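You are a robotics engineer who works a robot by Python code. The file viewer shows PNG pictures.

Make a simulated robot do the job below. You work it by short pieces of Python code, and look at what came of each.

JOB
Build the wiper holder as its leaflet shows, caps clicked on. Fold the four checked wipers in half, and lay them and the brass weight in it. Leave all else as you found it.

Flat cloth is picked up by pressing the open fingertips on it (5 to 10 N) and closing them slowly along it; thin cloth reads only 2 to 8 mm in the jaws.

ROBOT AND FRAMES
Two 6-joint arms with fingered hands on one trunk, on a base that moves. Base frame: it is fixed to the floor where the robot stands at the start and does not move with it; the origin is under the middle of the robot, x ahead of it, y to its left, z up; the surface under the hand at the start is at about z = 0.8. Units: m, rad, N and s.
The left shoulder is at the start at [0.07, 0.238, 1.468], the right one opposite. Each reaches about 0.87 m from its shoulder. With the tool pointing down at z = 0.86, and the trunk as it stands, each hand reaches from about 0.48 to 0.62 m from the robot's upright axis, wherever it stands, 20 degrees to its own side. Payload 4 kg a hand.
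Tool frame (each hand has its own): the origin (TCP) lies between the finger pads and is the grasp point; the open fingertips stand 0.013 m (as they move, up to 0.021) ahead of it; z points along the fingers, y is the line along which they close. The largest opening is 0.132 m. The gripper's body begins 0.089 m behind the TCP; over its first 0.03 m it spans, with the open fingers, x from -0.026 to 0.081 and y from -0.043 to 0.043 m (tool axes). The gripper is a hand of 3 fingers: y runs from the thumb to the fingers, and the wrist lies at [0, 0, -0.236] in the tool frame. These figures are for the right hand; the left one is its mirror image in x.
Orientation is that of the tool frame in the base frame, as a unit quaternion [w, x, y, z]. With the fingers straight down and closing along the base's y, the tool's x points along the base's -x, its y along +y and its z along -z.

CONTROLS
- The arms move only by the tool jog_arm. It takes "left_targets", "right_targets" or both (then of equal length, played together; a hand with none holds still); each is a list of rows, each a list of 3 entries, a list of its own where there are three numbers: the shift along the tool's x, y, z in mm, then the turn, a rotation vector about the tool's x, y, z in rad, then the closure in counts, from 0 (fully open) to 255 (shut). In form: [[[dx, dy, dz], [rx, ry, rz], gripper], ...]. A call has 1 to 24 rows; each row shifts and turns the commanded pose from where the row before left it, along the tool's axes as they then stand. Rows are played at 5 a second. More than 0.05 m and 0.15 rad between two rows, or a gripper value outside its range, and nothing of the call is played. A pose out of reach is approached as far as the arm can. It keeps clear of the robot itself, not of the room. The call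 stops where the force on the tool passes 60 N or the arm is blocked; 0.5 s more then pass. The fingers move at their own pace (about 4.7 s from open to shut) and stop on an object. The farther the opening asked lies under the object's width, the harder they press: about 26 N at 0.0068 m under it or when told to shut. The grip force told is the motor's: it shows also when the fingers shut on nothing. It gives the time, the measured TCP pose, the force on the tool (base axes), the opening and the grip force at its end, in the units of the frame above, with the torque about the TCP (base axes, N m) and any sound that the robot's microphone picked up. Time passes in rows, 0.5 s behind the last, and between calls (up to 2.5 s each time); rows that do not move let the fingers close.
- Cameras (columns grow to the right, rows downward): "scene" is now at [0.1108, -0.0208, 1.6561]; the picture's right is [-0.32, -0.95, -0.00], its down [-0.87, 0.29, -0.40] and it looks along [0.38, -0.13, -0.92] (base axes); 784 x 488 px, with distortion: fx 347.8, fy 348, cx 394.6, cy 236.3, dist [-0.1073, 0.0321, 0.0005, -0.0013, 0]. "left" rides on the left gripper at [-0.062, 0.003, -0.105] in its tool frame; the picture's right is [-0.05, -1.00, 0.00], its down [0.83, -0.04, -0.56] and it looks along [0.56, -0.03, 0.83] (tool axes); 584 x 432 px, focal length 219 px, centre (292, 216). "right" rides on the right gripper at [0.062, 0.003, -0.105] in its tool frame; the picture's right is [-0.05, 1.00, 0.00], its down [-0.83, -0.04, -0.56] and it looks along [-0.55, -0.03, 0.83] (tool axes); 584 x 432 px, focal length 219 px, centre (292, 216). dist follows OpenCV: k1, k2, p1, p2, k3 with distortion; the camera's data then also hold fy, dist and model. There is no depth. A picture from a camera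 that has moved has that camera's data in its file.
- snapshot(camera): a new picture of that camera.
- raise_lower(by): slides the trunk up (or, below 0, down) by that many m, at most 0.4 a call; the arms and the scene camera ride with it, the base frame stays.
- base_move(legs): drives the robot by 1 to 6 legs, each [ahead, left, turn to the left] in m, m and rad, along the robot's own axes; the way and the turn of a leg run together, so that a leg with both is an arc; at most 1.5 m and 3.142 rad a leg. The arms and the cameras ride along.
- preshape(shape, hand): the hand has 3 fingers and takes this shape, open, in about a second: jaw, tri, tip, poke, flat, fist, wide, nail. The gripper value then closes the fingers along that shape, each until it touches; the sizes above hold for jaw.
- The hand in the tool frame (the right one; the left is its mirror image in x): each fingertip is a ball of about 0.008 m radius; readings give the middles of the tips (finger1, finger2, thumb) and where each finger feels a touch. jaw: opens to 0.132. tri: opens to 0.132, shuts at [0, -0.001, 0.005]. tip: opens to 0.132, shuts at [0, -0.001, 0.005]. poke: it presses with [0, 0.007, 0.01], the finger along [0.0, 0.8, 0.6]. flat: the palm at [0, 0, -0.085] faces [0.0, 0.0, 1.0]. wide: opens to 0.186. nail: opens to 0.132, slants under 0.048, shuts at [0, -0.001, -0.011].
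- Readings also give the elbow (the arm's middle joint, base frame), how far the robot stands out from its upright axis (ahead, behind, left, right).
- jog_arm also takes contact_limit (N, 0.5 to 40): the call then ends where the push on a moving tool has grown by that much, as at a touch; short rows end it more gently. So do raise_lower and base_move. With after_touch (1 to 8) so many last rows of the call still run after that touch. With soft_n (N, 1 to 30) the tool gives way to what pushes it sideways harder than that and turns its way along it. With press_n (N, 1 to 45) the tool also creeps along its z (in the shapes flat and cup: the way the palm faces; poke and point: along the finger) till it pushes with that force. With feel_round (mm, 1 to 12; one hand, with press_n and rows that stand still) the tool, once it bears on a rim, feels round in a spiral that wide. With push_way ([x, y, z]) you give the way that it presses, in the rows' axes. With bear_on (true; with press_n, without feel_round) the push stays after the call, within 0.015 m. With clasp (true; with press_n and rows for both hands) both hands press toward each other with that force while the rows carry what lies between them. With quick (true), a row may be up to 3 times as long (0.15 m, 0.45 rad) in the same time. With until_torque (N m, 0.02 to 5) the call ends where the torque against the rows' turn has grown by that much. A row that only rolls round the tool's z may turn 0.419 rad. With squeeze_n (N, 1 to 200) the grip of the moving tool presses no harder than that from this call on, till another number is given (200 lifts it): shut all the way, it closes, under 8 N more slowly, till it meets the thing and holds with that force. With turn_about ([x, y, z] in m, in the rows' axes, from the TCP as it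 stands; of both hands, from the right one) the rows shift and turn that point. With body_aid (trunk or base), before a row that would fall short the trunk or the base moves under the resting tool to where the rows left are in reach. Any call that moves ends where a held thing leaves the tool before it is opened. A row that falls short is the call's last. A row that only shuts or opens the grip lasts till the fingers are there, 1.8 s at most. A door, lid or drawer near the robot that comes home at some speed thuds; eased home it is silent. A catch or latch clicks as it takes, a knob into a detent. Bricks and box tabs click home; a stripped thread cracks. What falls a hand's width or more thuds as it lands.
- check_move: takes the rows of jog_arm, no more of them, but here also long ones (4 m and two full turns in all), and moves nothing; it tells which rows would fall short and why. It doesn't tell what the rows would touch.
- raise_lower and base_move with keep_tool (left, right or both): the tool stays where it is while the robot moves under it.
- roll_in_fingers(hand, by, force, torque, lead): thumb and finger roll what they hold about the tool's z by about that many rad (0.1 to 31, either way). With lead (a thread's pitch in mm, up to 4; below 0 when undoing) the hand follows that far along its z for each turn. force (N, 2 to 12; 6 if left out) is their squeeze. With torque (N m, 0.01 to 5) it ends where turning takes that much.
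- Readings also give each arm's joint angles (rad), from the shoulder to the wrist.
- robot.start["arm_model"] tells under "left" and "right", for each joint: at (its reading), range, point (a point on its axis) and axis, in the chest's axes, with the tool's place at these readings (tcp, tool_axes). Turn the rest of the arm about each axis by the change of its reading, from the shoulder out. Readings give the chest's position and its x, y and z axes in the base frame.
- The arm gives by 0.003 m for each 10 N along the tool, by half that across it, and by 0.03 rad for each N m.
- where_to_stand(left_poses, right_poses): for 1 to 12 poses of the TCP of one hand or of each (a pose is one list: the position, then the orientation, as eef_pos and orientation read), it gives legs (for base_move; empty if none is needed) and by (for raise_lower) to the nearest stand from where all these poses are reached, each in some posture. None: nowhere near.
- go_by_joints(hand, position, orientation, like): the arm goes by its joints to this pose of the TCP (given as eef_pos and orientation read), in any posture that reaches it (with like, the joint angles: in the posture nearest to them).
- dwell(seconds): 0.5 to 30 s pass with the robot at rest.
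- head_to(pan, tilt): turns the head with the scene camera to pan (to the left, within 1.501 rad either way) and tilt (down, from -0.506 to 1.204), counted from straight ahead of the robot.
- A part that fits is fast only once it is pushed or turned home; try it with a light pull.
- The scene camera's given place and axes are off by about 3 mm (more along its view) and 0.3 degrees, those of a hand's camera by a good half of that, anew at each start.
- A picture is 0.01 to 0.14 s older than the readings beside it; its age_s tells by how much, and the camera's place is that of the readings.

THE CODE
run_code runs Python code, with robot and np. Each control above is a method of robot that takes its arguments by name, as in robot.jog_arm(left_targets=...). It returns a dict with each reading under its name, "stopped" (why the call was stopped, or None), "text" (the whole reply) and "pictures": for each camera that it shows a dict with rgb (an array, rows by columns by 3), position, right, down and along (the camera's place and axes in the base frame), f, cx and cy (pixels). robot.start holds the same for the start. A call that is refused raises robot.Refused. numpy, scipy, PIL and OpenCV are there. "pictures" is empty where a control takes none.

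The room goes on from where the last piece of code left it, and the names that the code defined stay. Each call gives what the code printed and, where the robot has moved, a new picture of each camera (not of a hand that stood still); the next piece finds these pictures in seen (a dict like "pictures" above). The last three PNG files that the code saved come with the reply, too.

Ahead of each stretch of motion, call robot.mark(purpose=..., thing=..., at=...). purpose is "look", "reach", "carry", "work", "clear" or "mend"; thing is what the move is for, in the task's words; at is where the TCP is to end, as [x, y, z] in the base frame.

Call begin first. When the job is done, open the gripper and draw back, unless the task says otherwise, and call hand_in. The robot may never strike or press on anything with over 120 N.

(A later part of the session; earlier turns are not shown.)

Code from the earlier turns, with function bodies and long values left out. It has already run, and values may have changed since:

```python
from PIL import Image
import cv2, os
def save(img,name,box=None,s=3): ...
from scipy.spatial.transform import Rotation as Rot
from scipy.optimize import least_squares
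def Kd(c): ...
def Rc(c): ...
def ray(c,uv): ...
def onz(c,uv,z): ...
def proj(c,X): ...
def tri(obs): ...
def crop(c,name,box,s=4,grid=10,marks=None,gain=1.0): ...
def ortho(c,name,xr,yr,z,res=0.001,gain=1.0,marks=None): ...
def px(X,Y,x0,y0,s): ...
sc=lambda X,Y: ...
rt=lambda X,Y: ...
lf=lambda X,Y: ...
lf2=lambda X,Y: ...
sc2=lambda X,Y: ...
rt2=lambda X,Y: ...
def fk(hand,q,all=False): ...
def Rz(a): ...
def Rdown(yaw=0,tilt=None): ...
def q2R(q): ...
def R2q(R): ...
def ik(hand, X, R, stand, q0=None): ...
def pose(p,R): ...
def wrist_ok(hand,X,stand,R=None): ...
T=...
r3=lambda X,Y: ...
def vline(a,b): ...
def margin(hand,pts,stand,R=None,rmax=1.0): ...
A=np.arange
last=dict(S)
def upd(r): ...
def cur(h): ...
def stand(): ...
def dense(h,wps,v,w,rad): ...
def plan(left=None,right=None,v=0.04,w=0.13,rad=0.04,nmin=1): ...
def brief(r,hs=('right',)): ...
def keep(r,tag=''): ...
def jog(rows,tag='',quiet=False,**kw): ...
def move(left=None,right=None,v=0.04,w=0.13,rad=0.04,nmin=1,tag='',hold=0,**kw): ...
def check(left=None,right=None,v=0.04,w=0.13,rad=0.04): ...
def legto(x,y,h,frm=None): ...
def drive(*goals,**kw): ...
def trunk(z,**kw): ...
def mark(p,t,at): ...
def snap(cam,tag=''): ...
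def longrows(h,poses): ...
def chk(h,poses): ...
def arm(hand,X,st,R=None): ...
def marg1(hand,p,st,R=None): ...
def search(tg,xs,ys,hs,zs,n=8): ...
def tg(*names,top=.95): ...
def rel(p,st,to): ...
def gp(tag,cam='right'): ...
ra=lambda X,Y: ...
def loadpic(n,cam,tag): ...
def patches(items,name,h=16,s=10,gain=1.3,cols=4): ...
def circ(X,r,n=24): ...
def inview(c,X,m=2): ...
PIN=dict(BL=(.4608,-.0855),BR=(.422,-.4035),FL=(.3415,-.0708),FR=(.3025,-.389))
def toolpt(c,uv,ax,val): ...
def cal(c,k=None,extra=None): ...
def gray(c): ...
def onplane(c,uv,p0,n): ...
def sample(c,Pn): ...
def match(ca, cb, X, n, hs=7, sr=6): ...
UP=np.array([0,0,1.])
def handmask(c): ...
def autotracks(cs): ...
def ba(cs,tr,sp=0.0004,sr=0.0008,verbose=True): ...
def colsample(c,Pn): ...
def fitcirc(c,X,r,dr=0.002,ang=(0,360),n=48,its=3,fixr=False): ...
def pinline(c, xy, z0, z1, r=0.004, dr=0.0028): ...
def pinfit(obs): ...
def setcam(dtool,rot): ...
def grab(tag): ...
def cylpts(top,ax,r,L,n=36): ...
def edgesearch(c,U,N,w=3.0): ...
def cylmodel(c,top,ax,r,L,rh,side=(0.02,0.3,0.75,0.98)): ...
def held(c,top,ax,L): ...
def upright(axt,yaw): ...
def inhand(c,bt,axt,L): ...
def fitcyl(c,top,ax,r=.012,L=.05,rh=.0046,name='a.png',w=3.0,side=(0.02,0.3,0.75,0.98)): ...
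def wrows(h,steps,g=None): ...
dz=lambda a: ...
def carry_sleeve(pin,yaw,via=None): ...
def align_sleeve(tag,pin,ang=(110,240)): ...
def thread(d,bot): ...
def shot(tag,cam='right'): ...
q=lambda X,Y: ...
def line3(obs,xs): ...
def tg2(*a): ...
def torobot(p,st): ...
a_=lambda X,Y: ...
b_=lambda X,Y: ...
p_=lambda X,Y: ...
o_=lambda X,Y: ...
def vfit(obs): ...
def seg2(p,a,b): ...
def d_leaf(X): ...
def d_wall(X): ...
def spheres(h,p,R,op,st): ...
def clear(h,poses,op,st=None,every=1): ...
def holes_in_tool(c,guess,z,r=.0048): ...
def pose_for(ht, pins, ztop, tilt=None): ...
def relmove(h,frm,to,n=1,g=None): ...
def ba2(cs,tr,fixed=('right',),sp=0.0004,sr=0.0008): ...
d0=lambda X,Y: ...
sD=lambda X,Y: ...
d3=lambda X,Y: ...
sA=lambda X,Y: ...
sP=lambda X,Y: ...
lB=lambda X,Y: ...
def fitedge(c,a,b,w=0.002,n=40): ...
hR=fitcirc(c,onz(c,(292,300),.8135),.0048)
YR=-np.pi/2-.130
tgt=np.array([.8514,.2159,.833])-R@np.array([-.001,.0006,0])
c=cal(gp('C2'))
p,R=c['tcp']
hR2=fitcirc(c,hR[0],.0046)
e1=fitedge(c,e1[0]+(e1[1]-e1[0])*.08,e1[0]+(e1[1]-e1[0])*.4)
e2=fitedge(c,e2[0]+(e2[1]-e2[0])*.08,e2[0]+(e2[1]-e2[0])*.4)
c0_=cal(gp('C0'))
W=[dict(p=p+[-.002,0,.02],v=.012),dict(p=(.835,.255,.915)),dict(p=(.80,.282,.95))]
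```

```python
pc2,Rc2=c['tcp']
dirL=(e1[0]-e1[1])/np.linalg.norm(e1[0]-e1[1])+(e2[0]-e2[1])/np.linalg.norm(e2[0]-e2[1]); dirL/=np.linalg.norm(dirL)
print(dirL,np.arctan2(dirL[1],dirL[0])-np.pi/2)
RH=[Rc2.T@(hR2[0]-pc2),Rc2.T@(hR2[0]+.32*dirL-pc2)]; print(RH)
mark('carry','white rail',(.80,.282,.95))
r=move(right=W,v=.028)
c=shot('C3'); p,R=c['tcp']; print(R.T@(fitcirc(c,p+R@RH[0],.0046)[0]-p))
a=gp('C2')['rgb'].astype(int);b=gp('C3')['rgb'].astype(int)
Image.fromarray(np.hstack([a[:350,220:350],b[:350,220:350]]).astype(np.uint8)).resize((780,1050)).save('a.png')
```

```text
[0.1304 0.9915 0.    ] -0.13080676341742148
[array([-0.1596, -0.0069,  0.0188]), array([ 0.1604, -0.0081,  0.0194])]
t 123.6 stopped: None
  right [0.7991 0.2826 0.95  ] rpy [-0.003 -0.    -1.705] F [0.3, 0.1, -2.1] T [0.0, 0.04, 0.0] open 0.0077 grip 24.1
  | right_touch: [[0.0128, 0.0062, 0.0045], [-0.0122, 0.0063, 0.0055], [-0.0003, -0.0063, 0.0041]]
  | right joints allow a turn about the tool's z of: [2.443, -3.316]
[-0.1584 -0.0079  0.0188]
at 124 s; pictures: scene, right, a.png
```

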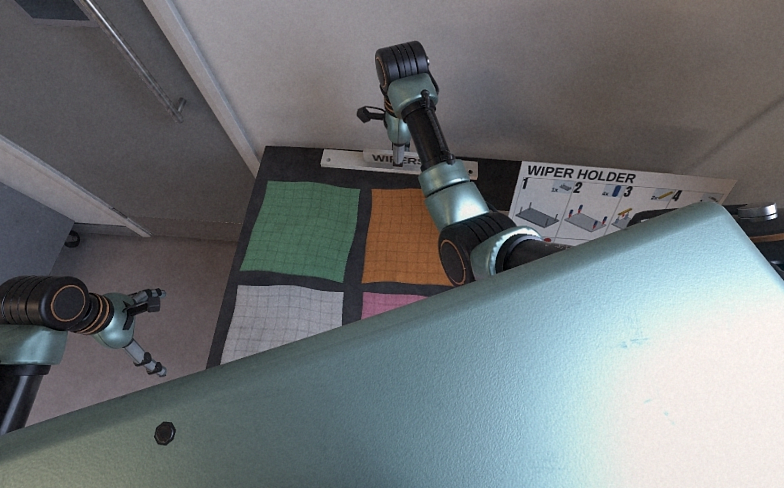

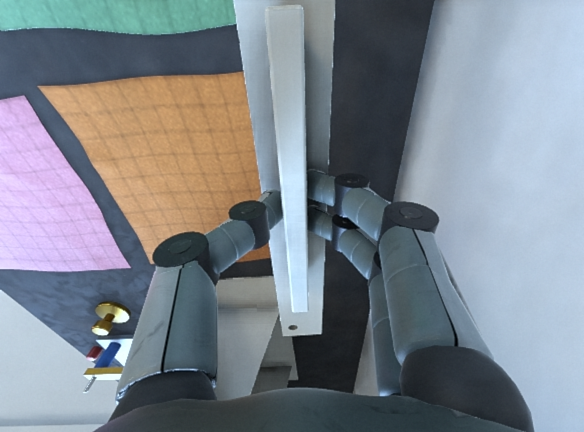

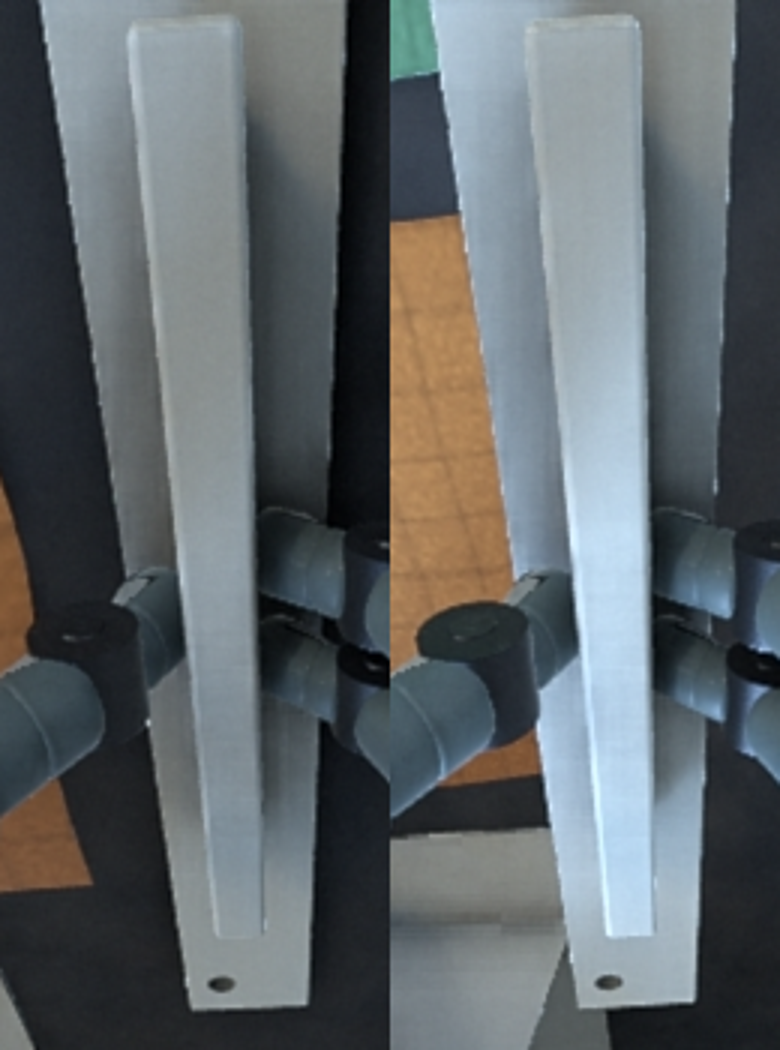

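```python
stE=(-0.04,0.28,-0.12)
mark('carry','white rail',(.483,.038,.95))
r=drive((-0.06,0.33,0.27),stE)
```

```text
t 127.2 stopped: None
  left [0.3435 0.6181 0.9234] rpy [-0.003 -0.    -1.687] F [-0.3, -0.2, -0.1] T [0.03, -0.06, 0.01] open 0.132 grip 0.1
  right [0.4884 0.0384 0.9499] rpy [ 0.     0.    -2.108] F [0.1, 0.0, -2.1] T [0.0, 0.01, 0.0] open 0.0077 grip 24.0
  | right_touch: [[0.0113, 0.0066, 0.0054], [-0.0128, 0.006, 0.0053], [0.0, -0.006, 0.0046]]
stand (-0.0391, 0.2792, -0.119, 1.3899) [0.61, 0.26, 0.54, 0.3]
at 127 s; pictures: scene, right, left
```

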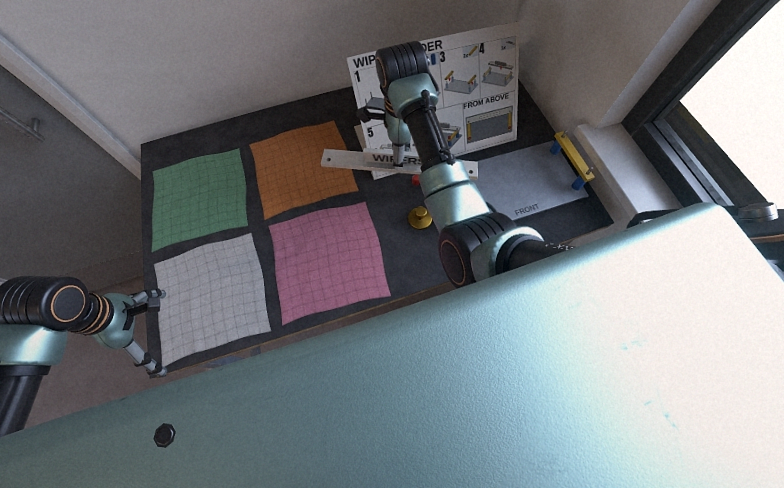

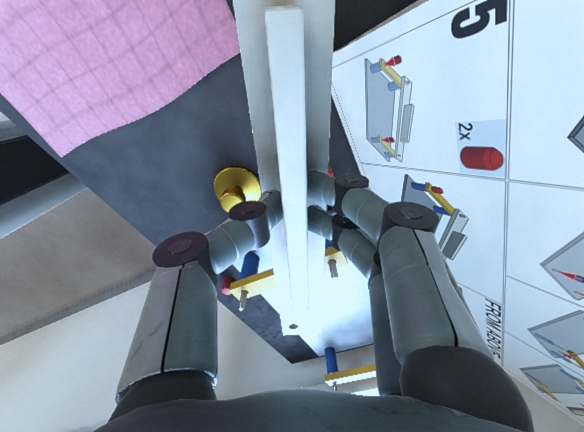

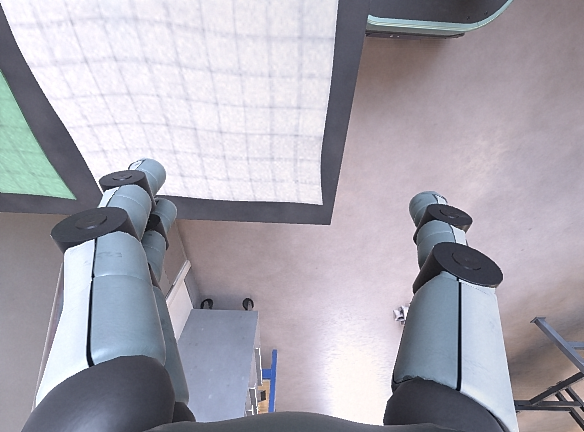

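```python
grab('E0')
cR=cal(gp('C2')); O_=hR2[0]+.16*dirL; RW=np.stack([dirL,np.cross(UP,dirL),UP],1)   # rail y points to the robot
segs=[((-.17,.012,0),(-.10,.012,0)),((.012,.012,0),(.08,.012,0)),((-.17,-.030,0),(-.10,-.030,0)),((.012,-.030,0),(.08,-.030,0)),
      ((-.075,-.003,.0325),(.075,-.003,.0325)),((-.075,-.015,.0325),(.075,-.015,.0325)),((.08,-.005,.0325),(.08,-.013,.0325)),((-.176,.009,0),(-.176,-.027,0))]
MP=[];MT=[]
for a,b in segs:
    a,b=np.array(a),np.array(b); n=20 if np.linalg.norm(a-b)>.05 else 8
    for s in np.linspace(0,1,n): MP.append(a+(b-a)*s); MT.append((b-a)/np.linalg.norm(b-a))
for t in np.linspace(0,2*np.pi,16,endpoint=False): MP.append(np.array([-.16+.0047*np.cos(t),.0047*np.sin(t),0])); MT.append(np.array([-np.sin(t),np.cos(t),0]))
MP=np.array(MP);MT=np.array(MT)
def railUN(c,O,Rr):
    X=O+MP@Rr.T; U=proj(c,X); t=proj(c,X+1e-4*MT@Rr.T)-U; t/=np.linalg.norm(t,axis=1)[:,None]; return U,np.stack([-t[:,1],t[:,0]],1)
U,N=railUN(cR,O_,RW); E,ok0,g=edgesearch(cR,U,N,2.5); off0=((E-U)*N).sum(1)
i=0
for a,b in segs:
    n=20 if np.linalg.norm(np.array(a)-b)>.05 else 8; o=off0[i:i+n]; s=np.linspace(0,1,n)
    f=least_squares(lambda p:p[0]+p[1]*s-o,[np.median(o),0],loss='cauchy',f_scale=.2); print(f.x.round(2),np.median(np.abs(f.fun)).round(2)); off0[i:i+n]=f.x[0]+f.x[1]*s; i+=n
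rail_t=(Rc2.T@(O_-pc2),Rc2.T@RW)
def fitrail(c,name=None):
    p,R=c['tcp']; v=np.zeros(6); grip=np.array([0,0,.005])
    def pose(v):
        Q=Rot.from_rotvec(v[3:]).as_matrix(); return grip+Q@(rail_t[0]-grip)+v[:3],Q@rail_t[1]
    def UN(v):
        o,r_=pose(v); U,N=railUN(c,p+R@o,R@r_); return U+N*off0[:,None],N
    for it in range(5):
        U,N=UN(v); E,ok,g=edgesearch(c,U,N,4 if it<2 else 2); ok&=(U[:,1]>2)
        s=least_squares(lambda v:np.r_[((UN(v)[0]-E)*UN(v)[1]).sum(1)[ok],v[:3]/.0006*.3],v,loss='cauchy',f_scale=.3,x_scale=[1e-3]*3+[.01]*3); v=s.x
    o,r_=pose(v); H=[o+r_@np.array([x,0,0]) for x in(-.16,.16)]
    print('delta',v*1000,'res',np.median(np.abs(s.fun)).round(2),'holes',H)
    if name: crop(c,name,(220,0,360,350),4,marks=UN(v)[0][::2])
    return o,r_
for t in('C2','C3','E0'): o,r_=fitrail(cal(gp(t)),'a.png' if t=='C3' else None)
```

```text
[-0.17 -0.01] 0.01
[-0.27  0.05] 0.1
[-0.03 -0.01] 0.08
[-0.22 -0.1 ] 0.11
[-0.93 -1.55] 0.09
[-1.17 -1.03] 0.27
[1.39 1.41] 0.1
[ 0.05 -0.16] 0.05
delta [-0.0018 -0.0027 -0.0367 -0.3448  0.1678  0.1522] res 0.13 holes [array([-0.1596, -0.0069,  0.0188]), array([ 0.1604, -0.008 ,  0.0194])]
delta [-0.2663  0.0857  0.297  26.0284  3.7877  3.1678] res 0.14 holes [array([-0.1598, -0.0077,  0.0195]), array([ 0.1602, -0.0078,  0.0189])]
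delta [-0.0276  0.1238  0.5903 29.6181  7.1705  1.5915] res 0.26 holes [array([-0.1595, -0.0075,  0.0203]), array([ 0.1605, -0.0081,  0.0186])]
at 127 s; pictures: a.png
```

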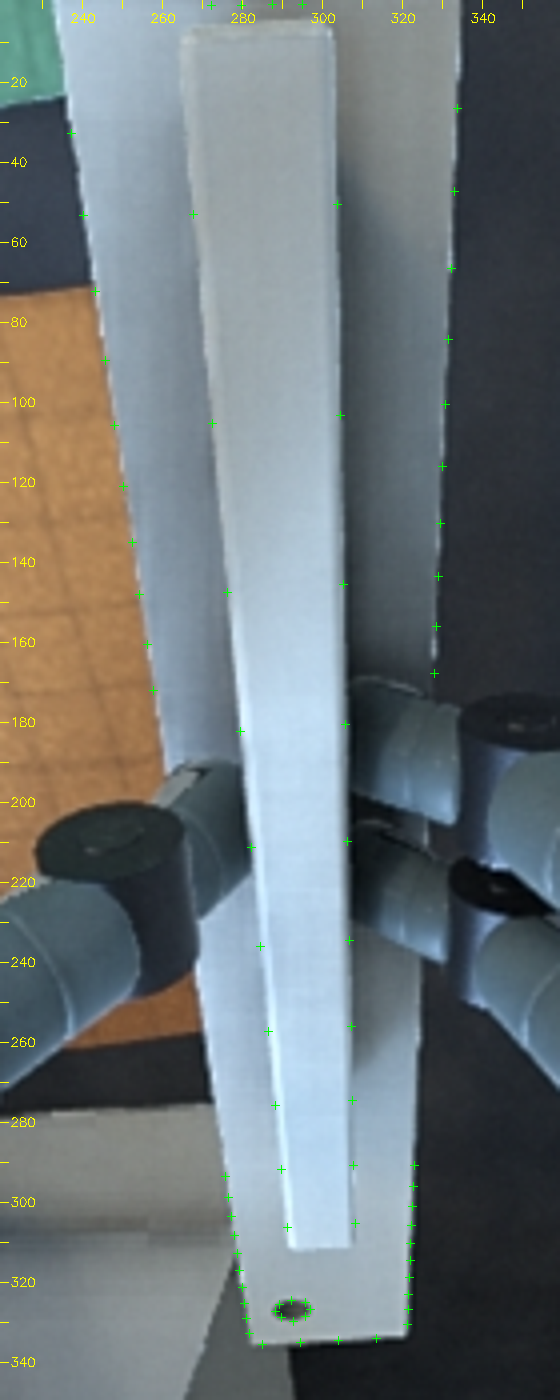

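```python
o,r_=fitrail(cal(gp('C3')))
def rail_target(o,r_,z):
    dL=np.r_[PIN['BL']-PIN['BR'],0]; dL/=np.linalg.norm(dL); Rw_=np.stack([dL,np.cross(UP,dL),UP],1)
    R=Rw_@r_.T; return np.r_[(PIN['BL']+PIN['BR'])/2,z]-R@o,R
print(np.linalg.norm(PIN['BL']-PIN['BR']))
tgt,Rt=rail_target(o,r_,.9145); print(tgt)
W=[dict(p=tgt+[0,.03,.018],R=Rt),dict(p=tgt+[0,0,.012],v=.02),dict(p=tgt,v=.008)]
rows,ps=plan(right=W,v=.033,rad=.02); clear('right',ps['right'],.01); check(right=W+[dict(p=tgt-[0,0,.03])])
mark('carry','white rail',tgt-[0,0,.028])
r=move(right=W,v=.033,rad=.02)
```

```text
delta [-0.2663  0.0857  0.297  26.0284  3.7877  3.1678] res 0.14 holes [array([-0.1598, -0.0077,  0.0195]), array([ 0.1602, -0.0078,  0.0189])]
0.3195609018637919
[ 0.4492 -0.245   0.9339]
[(0.0954, ('leaf', 'pip'), 0), (0.096, ('leaf', 'mid'), 0), (0.0971, ('leaf', 'dip'), 0), (0.0983, ('leaf', 'tip'), 0), (0.1126, ('leaf', 'prox'), 0), (0.1301, ('leaf', 'cam'), 0)]
12 rows: every row is in reach
right fingertips at the last pose, as now bent (base frame): [[0.461, -0.234, 0.899], [0.458, -0.258, 0.899], [0.437, -0.243, 0.901]]
t 130.6 stopped: None
  right [ 0.4483 -0.2442  0.9346] rpy [ 0.023 -0.001 -1.69 ] F [0.0, 0.1, -1.8] T [-0.01, 0.01, 0.0] open 0.0075 grip 23.8
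  | right_touch: [[0.0119, 0.0066, 0.0048], [-0.0117, 0.0058, 0.0043], [-0.0004, -0.0061, 0.0037]]
  | right joints allow a turn about the tool's z of: [3.142, -2.793]
at 131 s; pictures: scene, right
```

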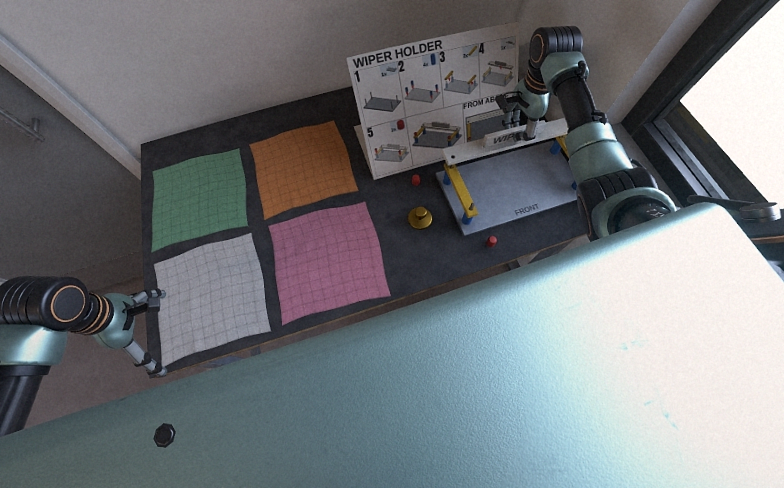

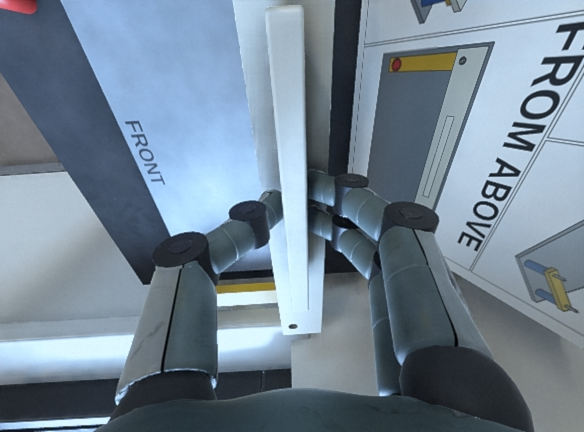

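```python
grab('E1'); c=cal(gp('E1')); p,R=c['tcp']; o1,r1=fitrail(c,'a.png')
for oo,rr in((o,r_),(o1,r1)): print([p+R@(oo+rr@np.array([x,0,0])) for x in(-.16,.16)],'up',R@rr[:,2])
print(PIN['BR'],PIN['BL'])
cs_=cal(gp('E1','scene')); HL=p+R@(o1+r1@np.array([.16,0,0])); print('scene hole',fitcirc(cs_,HL,.0047,dr=.003,fixr=True))
crop(cs_,'b.png',(430,140,490,230),12,gain=1.3,marks=np.vstack([proj(cs_,circ(HL,.0047,8)),proj(cs_,circ((*PIN['FL'],.8975),.002,4)),proj(cs_,circ((*PIN['BL'],.875),.004,6))]))
```

```text
delta [-2.5081  0.0863  1.064  34.6925 13.9929  2.6352] res 0.14 holes [array([-0.1619, -0.0078,  0.0218]), array([ 0.1581, -0.008 ,  0.018 ])]
[array([ 0.4222, -0.4002,  0.9148]), array([ 0.46  , -0.0824,  0.9156])] up [ 0.0009 -0.0028  1.    ]
[array([ 0.4219, -0.4023,  0.9125]), array([ 0.4596, -0.0845,  0.9166])] up [ 0.0083 -0.014   0.9999]
[ 0.4234 -0.4027] [ 0.4605 -0.0853]
scene hole (array([ 0.4603, -0.084 ,  0.9166]), 0.0047, np.float64(0.0003859662827030378))
at 131 s; pictures: a.png, b.png
```

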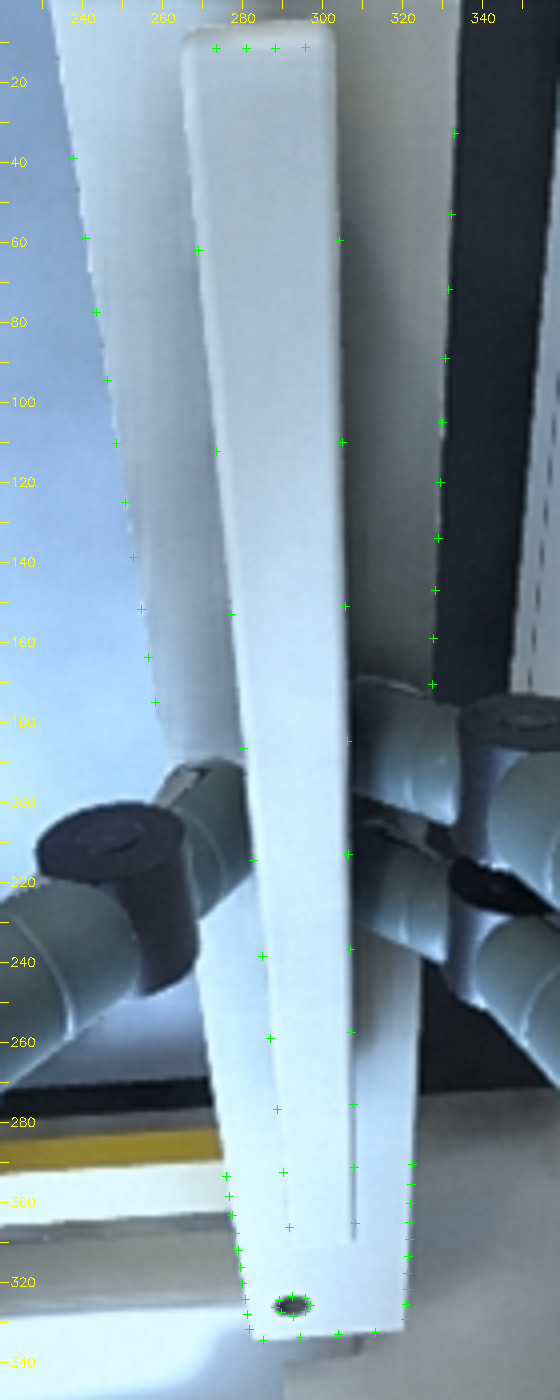

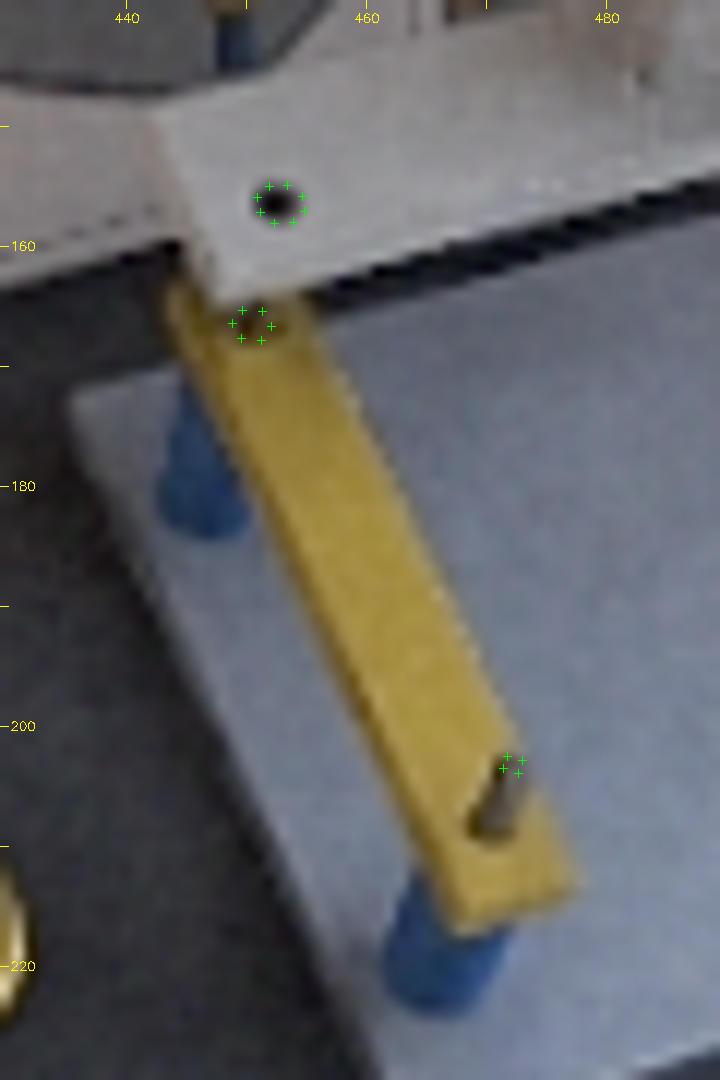

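```python
rr=robot.snapshot(camera='right'); print({k:rr[k] for k in rr if 'eef' in k or 'orient' in k})
c_=rr['pictures']['right']; pr_,Rr_=cur('right')
print('cam in tool',Rr_.T@(c_['position']-pr_),'rot',Rot.from_matrix(Rr_.T@Rc(c_)).as_rotvec(),'derived',p,'reading',pr_)
print('world offset vs stated mount',c_['position']-(pr_+Rr_@np.array([.062,.003,-.105])))
for t in('start','A0','A1'):
    c_=gp(t); print(t,c_['position']-(c_['tcp'][0]+c_['tcp'][1]@np.array([.062,.003,-.105])))
for t,rd in(('B1',(.6873,-.4164,.877)),('B4',(.4253,-.4065,.9414)),('C1',(.8515,.2159,.8665)),('C2',(.8505,.2149,.8326)),('E0',(.4884,.0384,.9499)),('D3',(.4004,-.0787,.9163)),('B9',(.3619,-.3943,.9153))):
    c_=gp(t); print(t,c_['position']-(np.array(rd)+c_['tcp'][1]@np.array([.062,.003,-.105])))
for t in('start','A0','B0','E0'):
    c_=gp(t,'left'); print('L',t,c_['position']-(c_['tcp'][0]+c_['tcp'][1]@np.array([-.062,.003,-.105])))
```

```text
{}
cam in tool [ 0.0626  0.0039 -0.1049] rot [-0.4514 -0.4755  1.5746] derived [ 0.4483 -0.2424  0.9346] reading [ 0.4483 -0.2442  0.9346]
world offset vs stated mount [ 0.0009  0.0005 -0.    ]
start [ 0.0011  0.001  -0.0003]
A0 [ 0.001   0.0009 -0.0002]
A1 [ 0.0012  0.0009 -0.0001]
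B1 [ 0.0009  0.0013 -0.0002]
B4 [ 0.0009  0.0013 -0.0001]
C1 [ 0.0009  0.0007 -0.0003]
C2 [ 0.0008  0.0006 -0.0002]
E0 [ 0.0007  0.0006 -0.0003]
D3 [ 0.0011  0.001  -0.0002]
B9 [ 0.0011  0.001  -0.0001]
L start [ 0.0006  0.0007 -0.0005]
L A0 [ 0.0009  0.001  -0.0004]
L B0 [ 0.0011  0.0009 -0.0005]
L E0 [ 0.0011  0.001  -0.0003]
at 131 s; pictures: none, as the robot has not moved
```

```python
def fitrail(c,name=None):
    p,R=c['tcp']; v=np.zeros(5); grip=np.array([0,0,.005])
    def pose(v):
        Q=Rot.from_rotvec(v[2:]).as_matrix(); return grip+Q@(rail_t[0]-grip)+np.r_[-.0003,v[:2]],Q@rail_t[1]
    def UN(v):
        o,r_=pose(v); U,N=railUN(c,p+R@o,R@r_); return U+N*off0[:,None],N
    for it in range(5):
        U,N=UN(v); E,ok,g=edgesearch(c,U,N,4 if it<2 else 2); ok&=(U[:,1]>2); ok[120:128]=False
        s=least_squares(lambda v:np.r_[((UN(v)[0]-E)*UN(v)[1]).sum(1)[ok],v[:2]/.0006*.3],v,loss='cauchy',f_scale=.3,x_scale=[1e-3]*2+[.01]*3); v=s.x
    o,r_=pose(v); H=[p+R@(o+r_@np.array([x,0,0])) for x in(-.16,.16)]
    print('delta',v*1000,'res',np.median(np.abs(s.fun)).round(2),'holes',H,'up',R@r_[:,2])
    if name: crop(c,name,(220,0,360,350),4,marks=UN(v)[0][::2])
    return o,r_
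o1,r1=fitrail(c)
tgt,Rt=rail_target(o1,r1,.913); tgt[1]+=.0005; print(tgt-p,Rot.from_matrix(Rt@R.T).as_rotvec())
mark('carry','white rail',tgt-[0,0,.026])
r=jog({'right':relmove('right',(p,R),(tgt,Rt),1)})
c=shot('E2'); o1,r1=fitrail(c); p,R=c['tcp']; print(PIN['BR'],PIN['BL'])
cs_=shot('E2','scene'); HL=p+R@(o1+r1@np.array([.16,0,0])); print('scene hole',fitcirc(cs_,HL,.0047,dr=.003,fixr=True))
```

```text
delta [ 0.0634  0.7427 34.2443  9.3161  2.6507] res 0.16 holes [array([ 0.4221, -0.4001,  0.9135]), array([ 0.4598, -0.0824,  0.9161])] up [ 0.0084 -0.0093  0.9999]
[ 0.0008 -0.002  -0.0018] [-0.0092 -0.0084  0.0017]
t 131.2 stopped: None
  right [ 0.4495 -0.2466  0.9324] rpy [ 0.031 -0.014 -1.691] F [0.3, 0.1, -1.9] T [-0.01, 0.05, 0.0] open 0.0075 grip 22.9
  | right_touch: [[0.0121, 0.0061, 0.0049], [-0.0121, 0.006, 0.0052], [-0.0001, -0.006, 0.003]]
  | right joints allow a turn about the tool's z of: [3.142, -2.793]
delta [ 0.0858  0.7677 34.2689  6.0828  2.3946] res 0.24 holes [array([ 0.4233, -0.4028,  0.9137]), array([ 0.4611, -0.0851,  0.911 ])] up [0.002 0.008 1.   ]
[ 0.4234 -0.4027] [ 0.4605 -0.0853]
scene hole (array([ 0.4623, -0.0865,  0.911 ]), 0.0047, np.float64(0.0004084539828518212))
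at 131 s; pictures: scene
```

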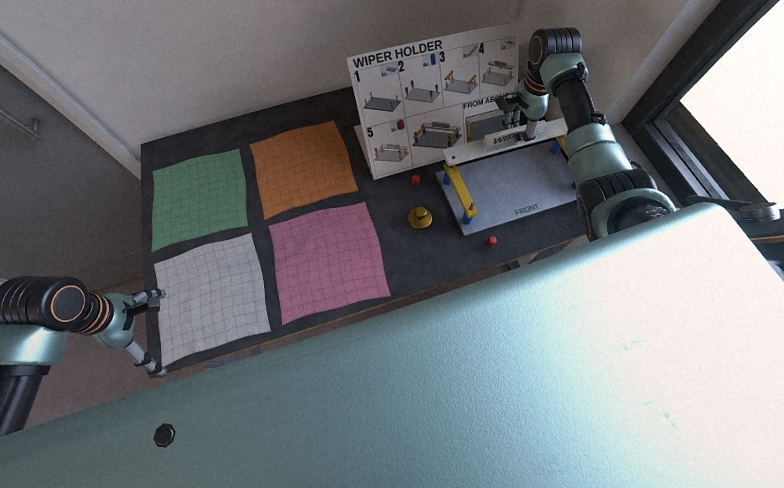

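```python
steps=[dz(.0012)]*8+[dz(.012)]+[dz(.0012)]*4
mark('carry','white rail',cur('right')[0]+np.sum(steps,0))
r=jog({'right':wrows('right',steps)},contact_limit=4)
```

```text
t 134.4 stopped: None
  right [ 0.4494 -0.2463  0.9065] rpy [ 0.031 -0.014 -1.69 ] F [-0.8, -0.2, -0.9] T [-0.02, 0.0, 0.0] open 0.0077 grip 23.8
  | right_touch: [[0.0115, 0.0055, 0.0053], [-0.0121, 0.0061, 0.0045], [0.0002, -0.0063, 0.0033]]
  | right joints allow a turn about the tool's z of: [3.142, -2.793]
at 134 s; pictures: scene, right
```

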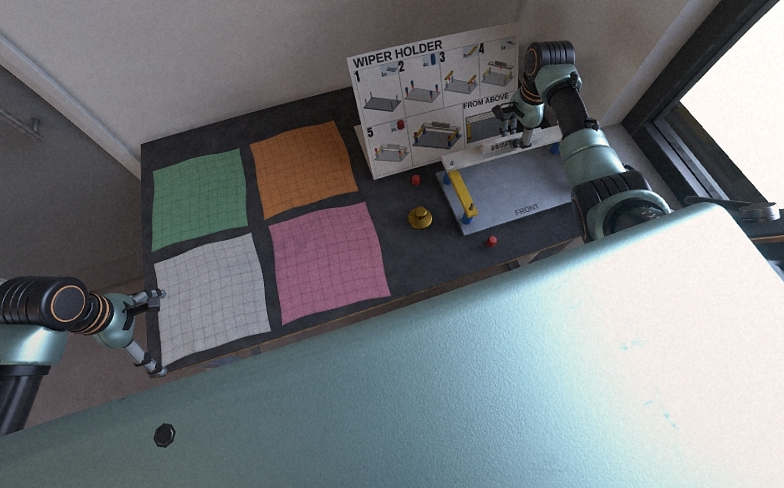

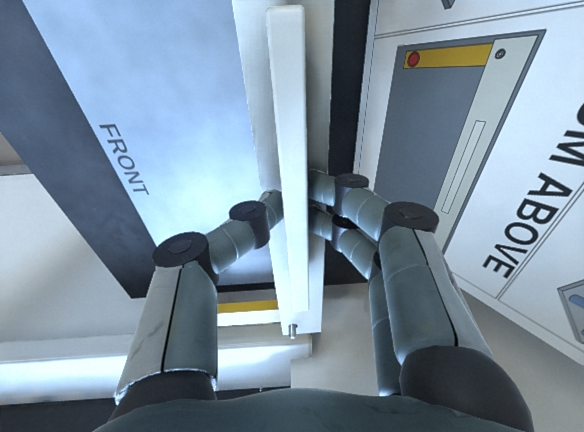

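```python
grab('E3')
HO=np.r_[(PIN['BL']+PIN['BR']+PIN['FL']+PIN['FR'])/4,0]; HY=np.r_[PIN['BL']-PIN['BR']+PIN['FL']-PIN['FR'],0]; HY/=np.linalg.norm(HY); HX=np.cross(HY,UP); print(HO,HX,HY)
BOX={'rail':((.048,.090),(-.176,.176),(.875,.887)),'fin':((.063,.075),(-.08,.08),(.887,.92)),'barL':((-.076,.076),(.148,.172),(.863,.875)),'barR':((-.076,.076),(-.172,-.148),(.863,.875))}
for sx in(-1,1):
    for sy in(-1,1):
        BOX['slv%d%d'%(sx,sy)]=((sx*.06-.012,sx*.06+.012),(sy*.16-.012,sy*.16+.012),(.813,.863)); BOX['pin%d%d'%(sx,sy)]=((sx*.06-.004,sx*.06+.004),(sy*.16-.004,sy*.16+.004),(.813,.898))
def d_holder(X):
    q=np.array([(X-HO)@HX,(X-HO)@HY,X[2]]); return min(np.linalg.norm(np.maximum(0,np.maximum(np.array(b)[:,0]-q,q-np.array(b)[:,1]))) for b in BOX.values())
def clear(h,poses,op,st=None,n=6):
    st=st or stand(); best={}
    for i,(p,R) in enumerate(poses):
        for X,r,n_ in spheres(h,p,R,op,st):
            for nm,f in(('leaf',d_leaf),('wall',d_wall),('holder',d_holder)):
                d=f(X)-r
                if d<best.get((nm,n_),(9,))[0]: best[(nm,n_)]=(round(float(d),4),i)
    print(sorted([(v[0],k,v[1]) for k,v in best.items()])[:n])
for y in(20,30,40,50): print(y,end=' '); clear('right',[(np.array([.4975,-.0135,z]),Rdown(np.radians(y))) for z in(.819,.83,.85,.87)],.034,n=4)
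for t in('A1','A3','A0'): print(t,fitcirc(cal(gp(t)),(.4975,-.0135,.8015),.011,ang=(120,240) if t=='A3' else (100,220),fixr=False))
crop(cal(gp('A9')),'a.png',(180,20,260,100),10)
crop(cal(gp('A1')),'b.png',(240,195,295,250),14)
```

```text
[ 0.3824 -0.237   0.    ] [ 0.9933 -0.116   0.    ] [0.116  0.9933 0.    ]
20 [(0.0099, ('holder', 'pip'), 1), (0.0141, ('holder', 'mid'), 2), (0.0151, ('holder', 'prox'), 0), (0.0204, ('holder', 'dip'), 3)]
30 [(0.0181, ('holder', 'pip'), 1), (0.0204, ('holder', 'mid'), 2), (0.0212, ('holder', 'prox'), 0), (0.0216, ('leaf', 'tip'), 0)]
40 [(0.0183, ('holder', 'cam'), 0), (0.0187, ('leaf', 'tip'), 0), (0.022, ('leaf', 'dip'), 0), (0.0231, ('leaf', 'mid'), 0)]
50 [(0.0118, ('holder', 'cam'), 0), (0.0163, ('leaf', 'tip'), 0), (0.0191, ('leaf', 'dip'), 0), (0.0193, ('leaf', 'mid'), 0)]
A1 (array([ 0.4997, -0.0137,  0.8015]), np.float64(0.010897933872637213), np.float64(0.00016118948501377562))
A3 (array([ 0.4997, -0.0133,  0.8015]), np.float64(0.011351889851602006), np.float64(0.00020422246545994185))
A0 (array([ 0.498 , -0.014 ,  0.8015]), np.float64(0.010658806368976531), np.float64(0.00017086729463800313))
at 134 s; pictures: a.png, b.png
```

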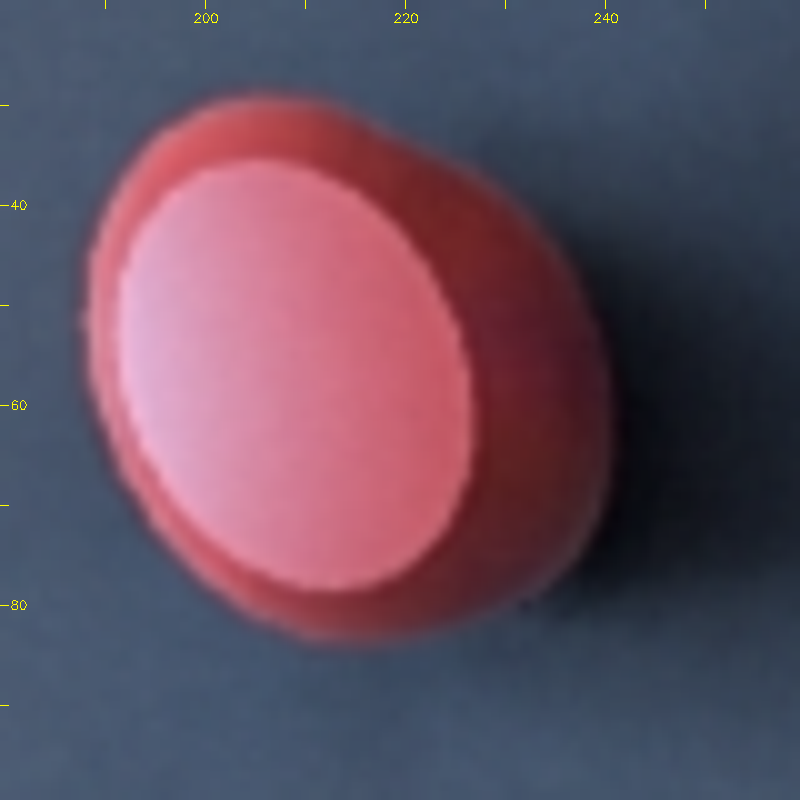

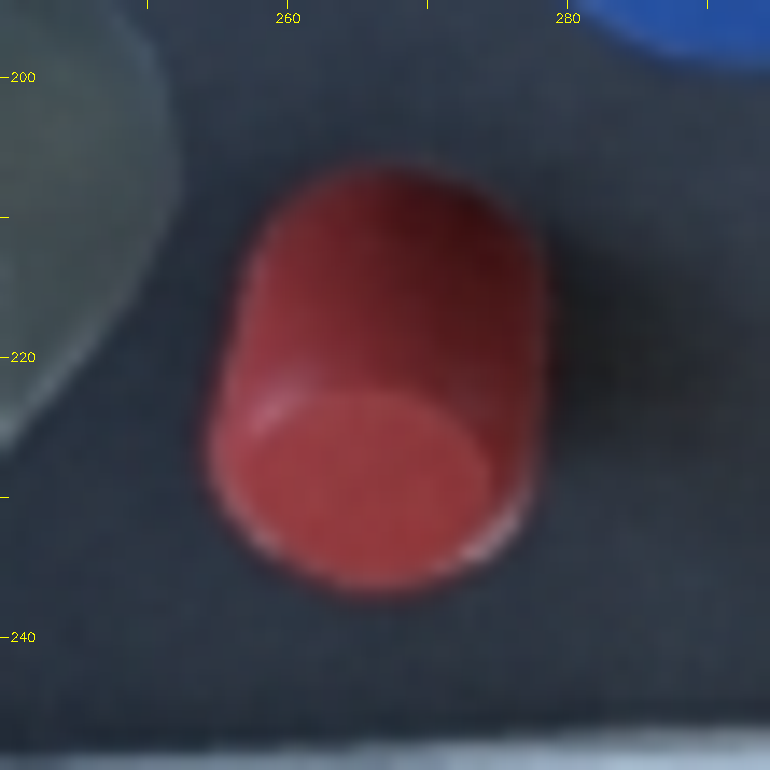

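```python
for z in(.822,.824,.826):
    print(z,[fitcirc(cal(gp(t)),(.266,-.097,z),.0085,dr=.0012)[0] for t in('A8','A9')],fitcirc(cal(gp('A9')),(.266,-.097,z),.0085,dr=.0012)[1], onz(cal(gp('A1')),px(362,490,240,195,14),z))
print(fitcirc(cal(gp('A9')),(.266,-.097,.8015),.011,ang=(10,120)))
cap1=np.array([.499,-.0135,.824]); YC=np.radians(35); RC=Rdown(YC)
p0,R0=cur('right'); tgt=cap1-RC@np.array([-.001,.002,0]); tgt[2]=.848
W=[dict(p=p0+[0,0,.045],R=R0,g=200),dict(p=(.47,-.06,.952),R=Rdown(YC-.35),g=190),dict(p=tgt+[0,0,.075],R=RC),dict(p=tgt,v=.022)]
rows,ps=plan(right=W,v=.04,w=.145,rad=.02); clear('right',ps['right'][3:],.033); check(right=W,w=.145,rad=.02)
mark('clear','white rail',p0+[0,0,.045])
r=jog({'right':[[[0,0,0],[0,0,0],205]]})
mark('reach','red cap',tgt-[0,0,.029])
r=move(right=W,v=.04,w=.145,rad=.02)
```

```text
0.822 [array([ 0.266 , -0.0987,  0.822 ]), array([ 0.2667, -0.0966,  0.822 ])] 0.008854826579201931 [ 0.5005 -0.0142  0.822 ]
0.824 [array([ 0.2662, -0.0982,  0.824 ]), array([ 0.2666, -0.0987,  0.824 ])] 0.008974840845904693 [ 0.4991 -0.0136  0.824 ]
0.826 [array([ 0.2661, -0.0985,  0.826 ]), array([ 0.2668, -0.0986,  0.826 ])] 0.008860054600880131 [ 0.4976 -0.0131  0.826 ]
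(array([ 0.2679, -0.0991,  0.8015]), np.float64(0.010035046516958305), np.float64(9.217424838975277e-05))
[(0.0196, ('holder', 'tip'), 2), (0.0236, ('holder', 'mid'), 18), (0.0249, ('holder', 'pip'), 18), (0.0263, ('holder', 'dip'), 17), (0.0329, ('leaf', 'tip'), 18), (0.0364, ('leaf', 'dip'), 18)]
22 rows: every row is in reach
right fingertips at the last pose, as now bent (base frame): [[0.483, -0.014, 0.843], [0.502, 0.0, 0.843], [0.506, -0.025, 0.845]]
t 135.6 stopped: None
  right [ 0.4497 -0.2458  0.9066] rpy [ 0.031 -0.014 -1.69 ] F [0.0, 0.2, 0.0] T [-0.03, 0.0, -0.01] open 0.0262 grip 0.1
  | right joints allow a turn about the tool's z of: [3.142, -2.793]
t 141.2 stopped: None
  right [ 0.4987 -0.0159  0.8483] rpy [0.001 0.002 0.614] F [0.0, 0.2, 0.1] T [-0.02, -0.01, 0.0] open 0.033 grip 0.1
  | right joints allow a turn about the tool's z of: [5.236, -0.698]
at 141 s; pictures: scene, right
```

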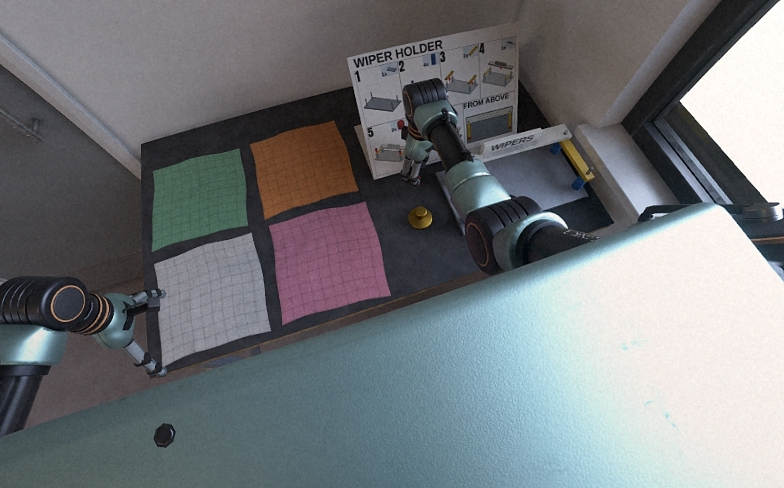

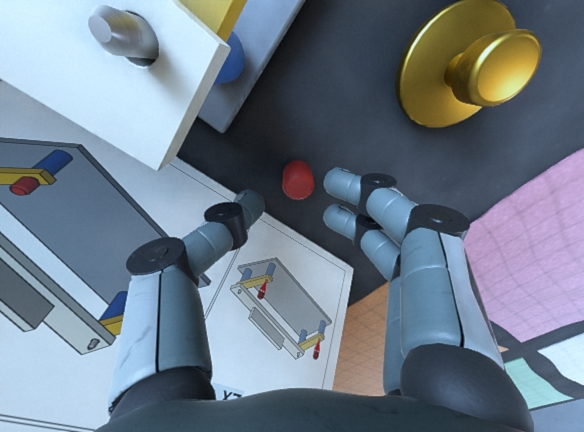

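```python
grab('F0'); c=cal(gp('F0'))
LC=.0235
def capmodel(c,top,ax,r,L,rt=.0089):
    ax=ax/np.linalg.norm(ax); d=c['position']-top; e1=d-ax*(d@ax); rho=np.linalg.norm(e1); e1/=rho; e2=np.cross(ax,e1)
    al=np.arccos(min(r/rho,1)); Pn=[];Tn=[]
    def arc(cen,rr,a):
        for t in a: Pn.append(cen+rr*(np.cos(t)*e1+np.sin(t)*e2)); Tn.append(-np.sin(t)*e1+np.cos(t)*e2)
    arc(top,rt,np.linspace(0,2*np.pi,32,endpoint=False))
    arc(top-ax*L,r,np.linspace(-al*.9,al*.9,28))
    for sg in(-1,1):
        for s in np.linspace(.25,.95,6): Pn.append(top-ax*L*s+r*(np.cos(al)*e1+sg*np.sin(al)*e2)); Tn.append(ax)
    Pn=np.array(Pn);Tn=np.array(Tn); U=proj(c,Pn); t=proj(c,Pn+1e-4*Tn)-U; t/=np.linalg.norm(t,axis=1)[:,None]
    return U,np.stack([-t[:,1],t[:,0]],1)
def fitcap(c,top,ax,name='a.png',free=False):
    z0=top[2]; v=np.r_[top[:2],ax[:2]/ax[2]] if not free else np.r_[top[:2],z0,.011]
    M=(lambda v:capmodel(c,np.r_[v[:2],z0],np.r_[v[2:4],1],RCAP,LC)) if not free else (lambda v:capmodel(c,v[:3],UP,v[3],v[2]-.8015))
    for it in range(5):
        U,N=M(v); E,ok,g=edgesearch(c,U,N,2.5 if it<2 else 1.5)
        s=least_squares(lambda v:((M(v)[0]-E)*M(v)[1]).sum(1)[ok],v,loss='cauchy',f_scale=.3,x_scale=[1e-3]*2+([.02]*2 if not free else [1e-3]*2)); v=s.x
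    U,N=M(v); m=U.mean(0).astype(int)
    if name: crop(c,name,(m[0]-45,m[1]-45,m[0]+45,m[1]+45),9,gain=1.4,marks=U[::2])
    if free: print(v); return v
    ax=np.r_[v[2:4],1];ax/=np.linalg.norm(ax); top=np.r_[v[:2],z0]
    print('top',top,'bottom',top-ax*LC,'tilt',v[2:4],'res',np.median(np.abs(s.fun)).round(2)); return top,ax
v=fitcap(c,np.array([.4988,-.0133,.825]),UP,free=True); RCAP=v[3]; LC=v[2]-.8015; cap1=v[:3]
GCC=np.array([-.0012,.0018,0]); tgt=cap1-RC@GCC; tgt[2]=.819
mark('reach','red cap',tgt)
r=jog({'right':relmove('right',c['tcp'],(tgt,RC),3)})
c=shot('F1'); top,ax=fitcap(c,cap1,UP,name='b.png'); print('in tool',held(c,top,ax,.011))
```

```text
[ 0.4991 -0.012   0.8243  0.0106]
t 142.2 stopped: None
  right [ 0.4982 -0.0141  0.8189] rpy [0.001 0.002 0.614] F [0.0, 0.3, 0.0] T [-0.03, -0.02, 0.0] open 0.033 grip 0.1
  | right joints allow a turn about the tool's z of: [5.236, -0.698]
top [ 0.4989 -0.0119  0.8243] bottom [ 0.4982 -0.0124  0.8015] tilt [0.0312 0.0206] res 0.22
in tool (array([-0.0009,  0.0019,  0.0056]), array([-0.0361, -0.0014, -0.9993]))
at 142 s; pictures: scene, right, a.png, b.png
```

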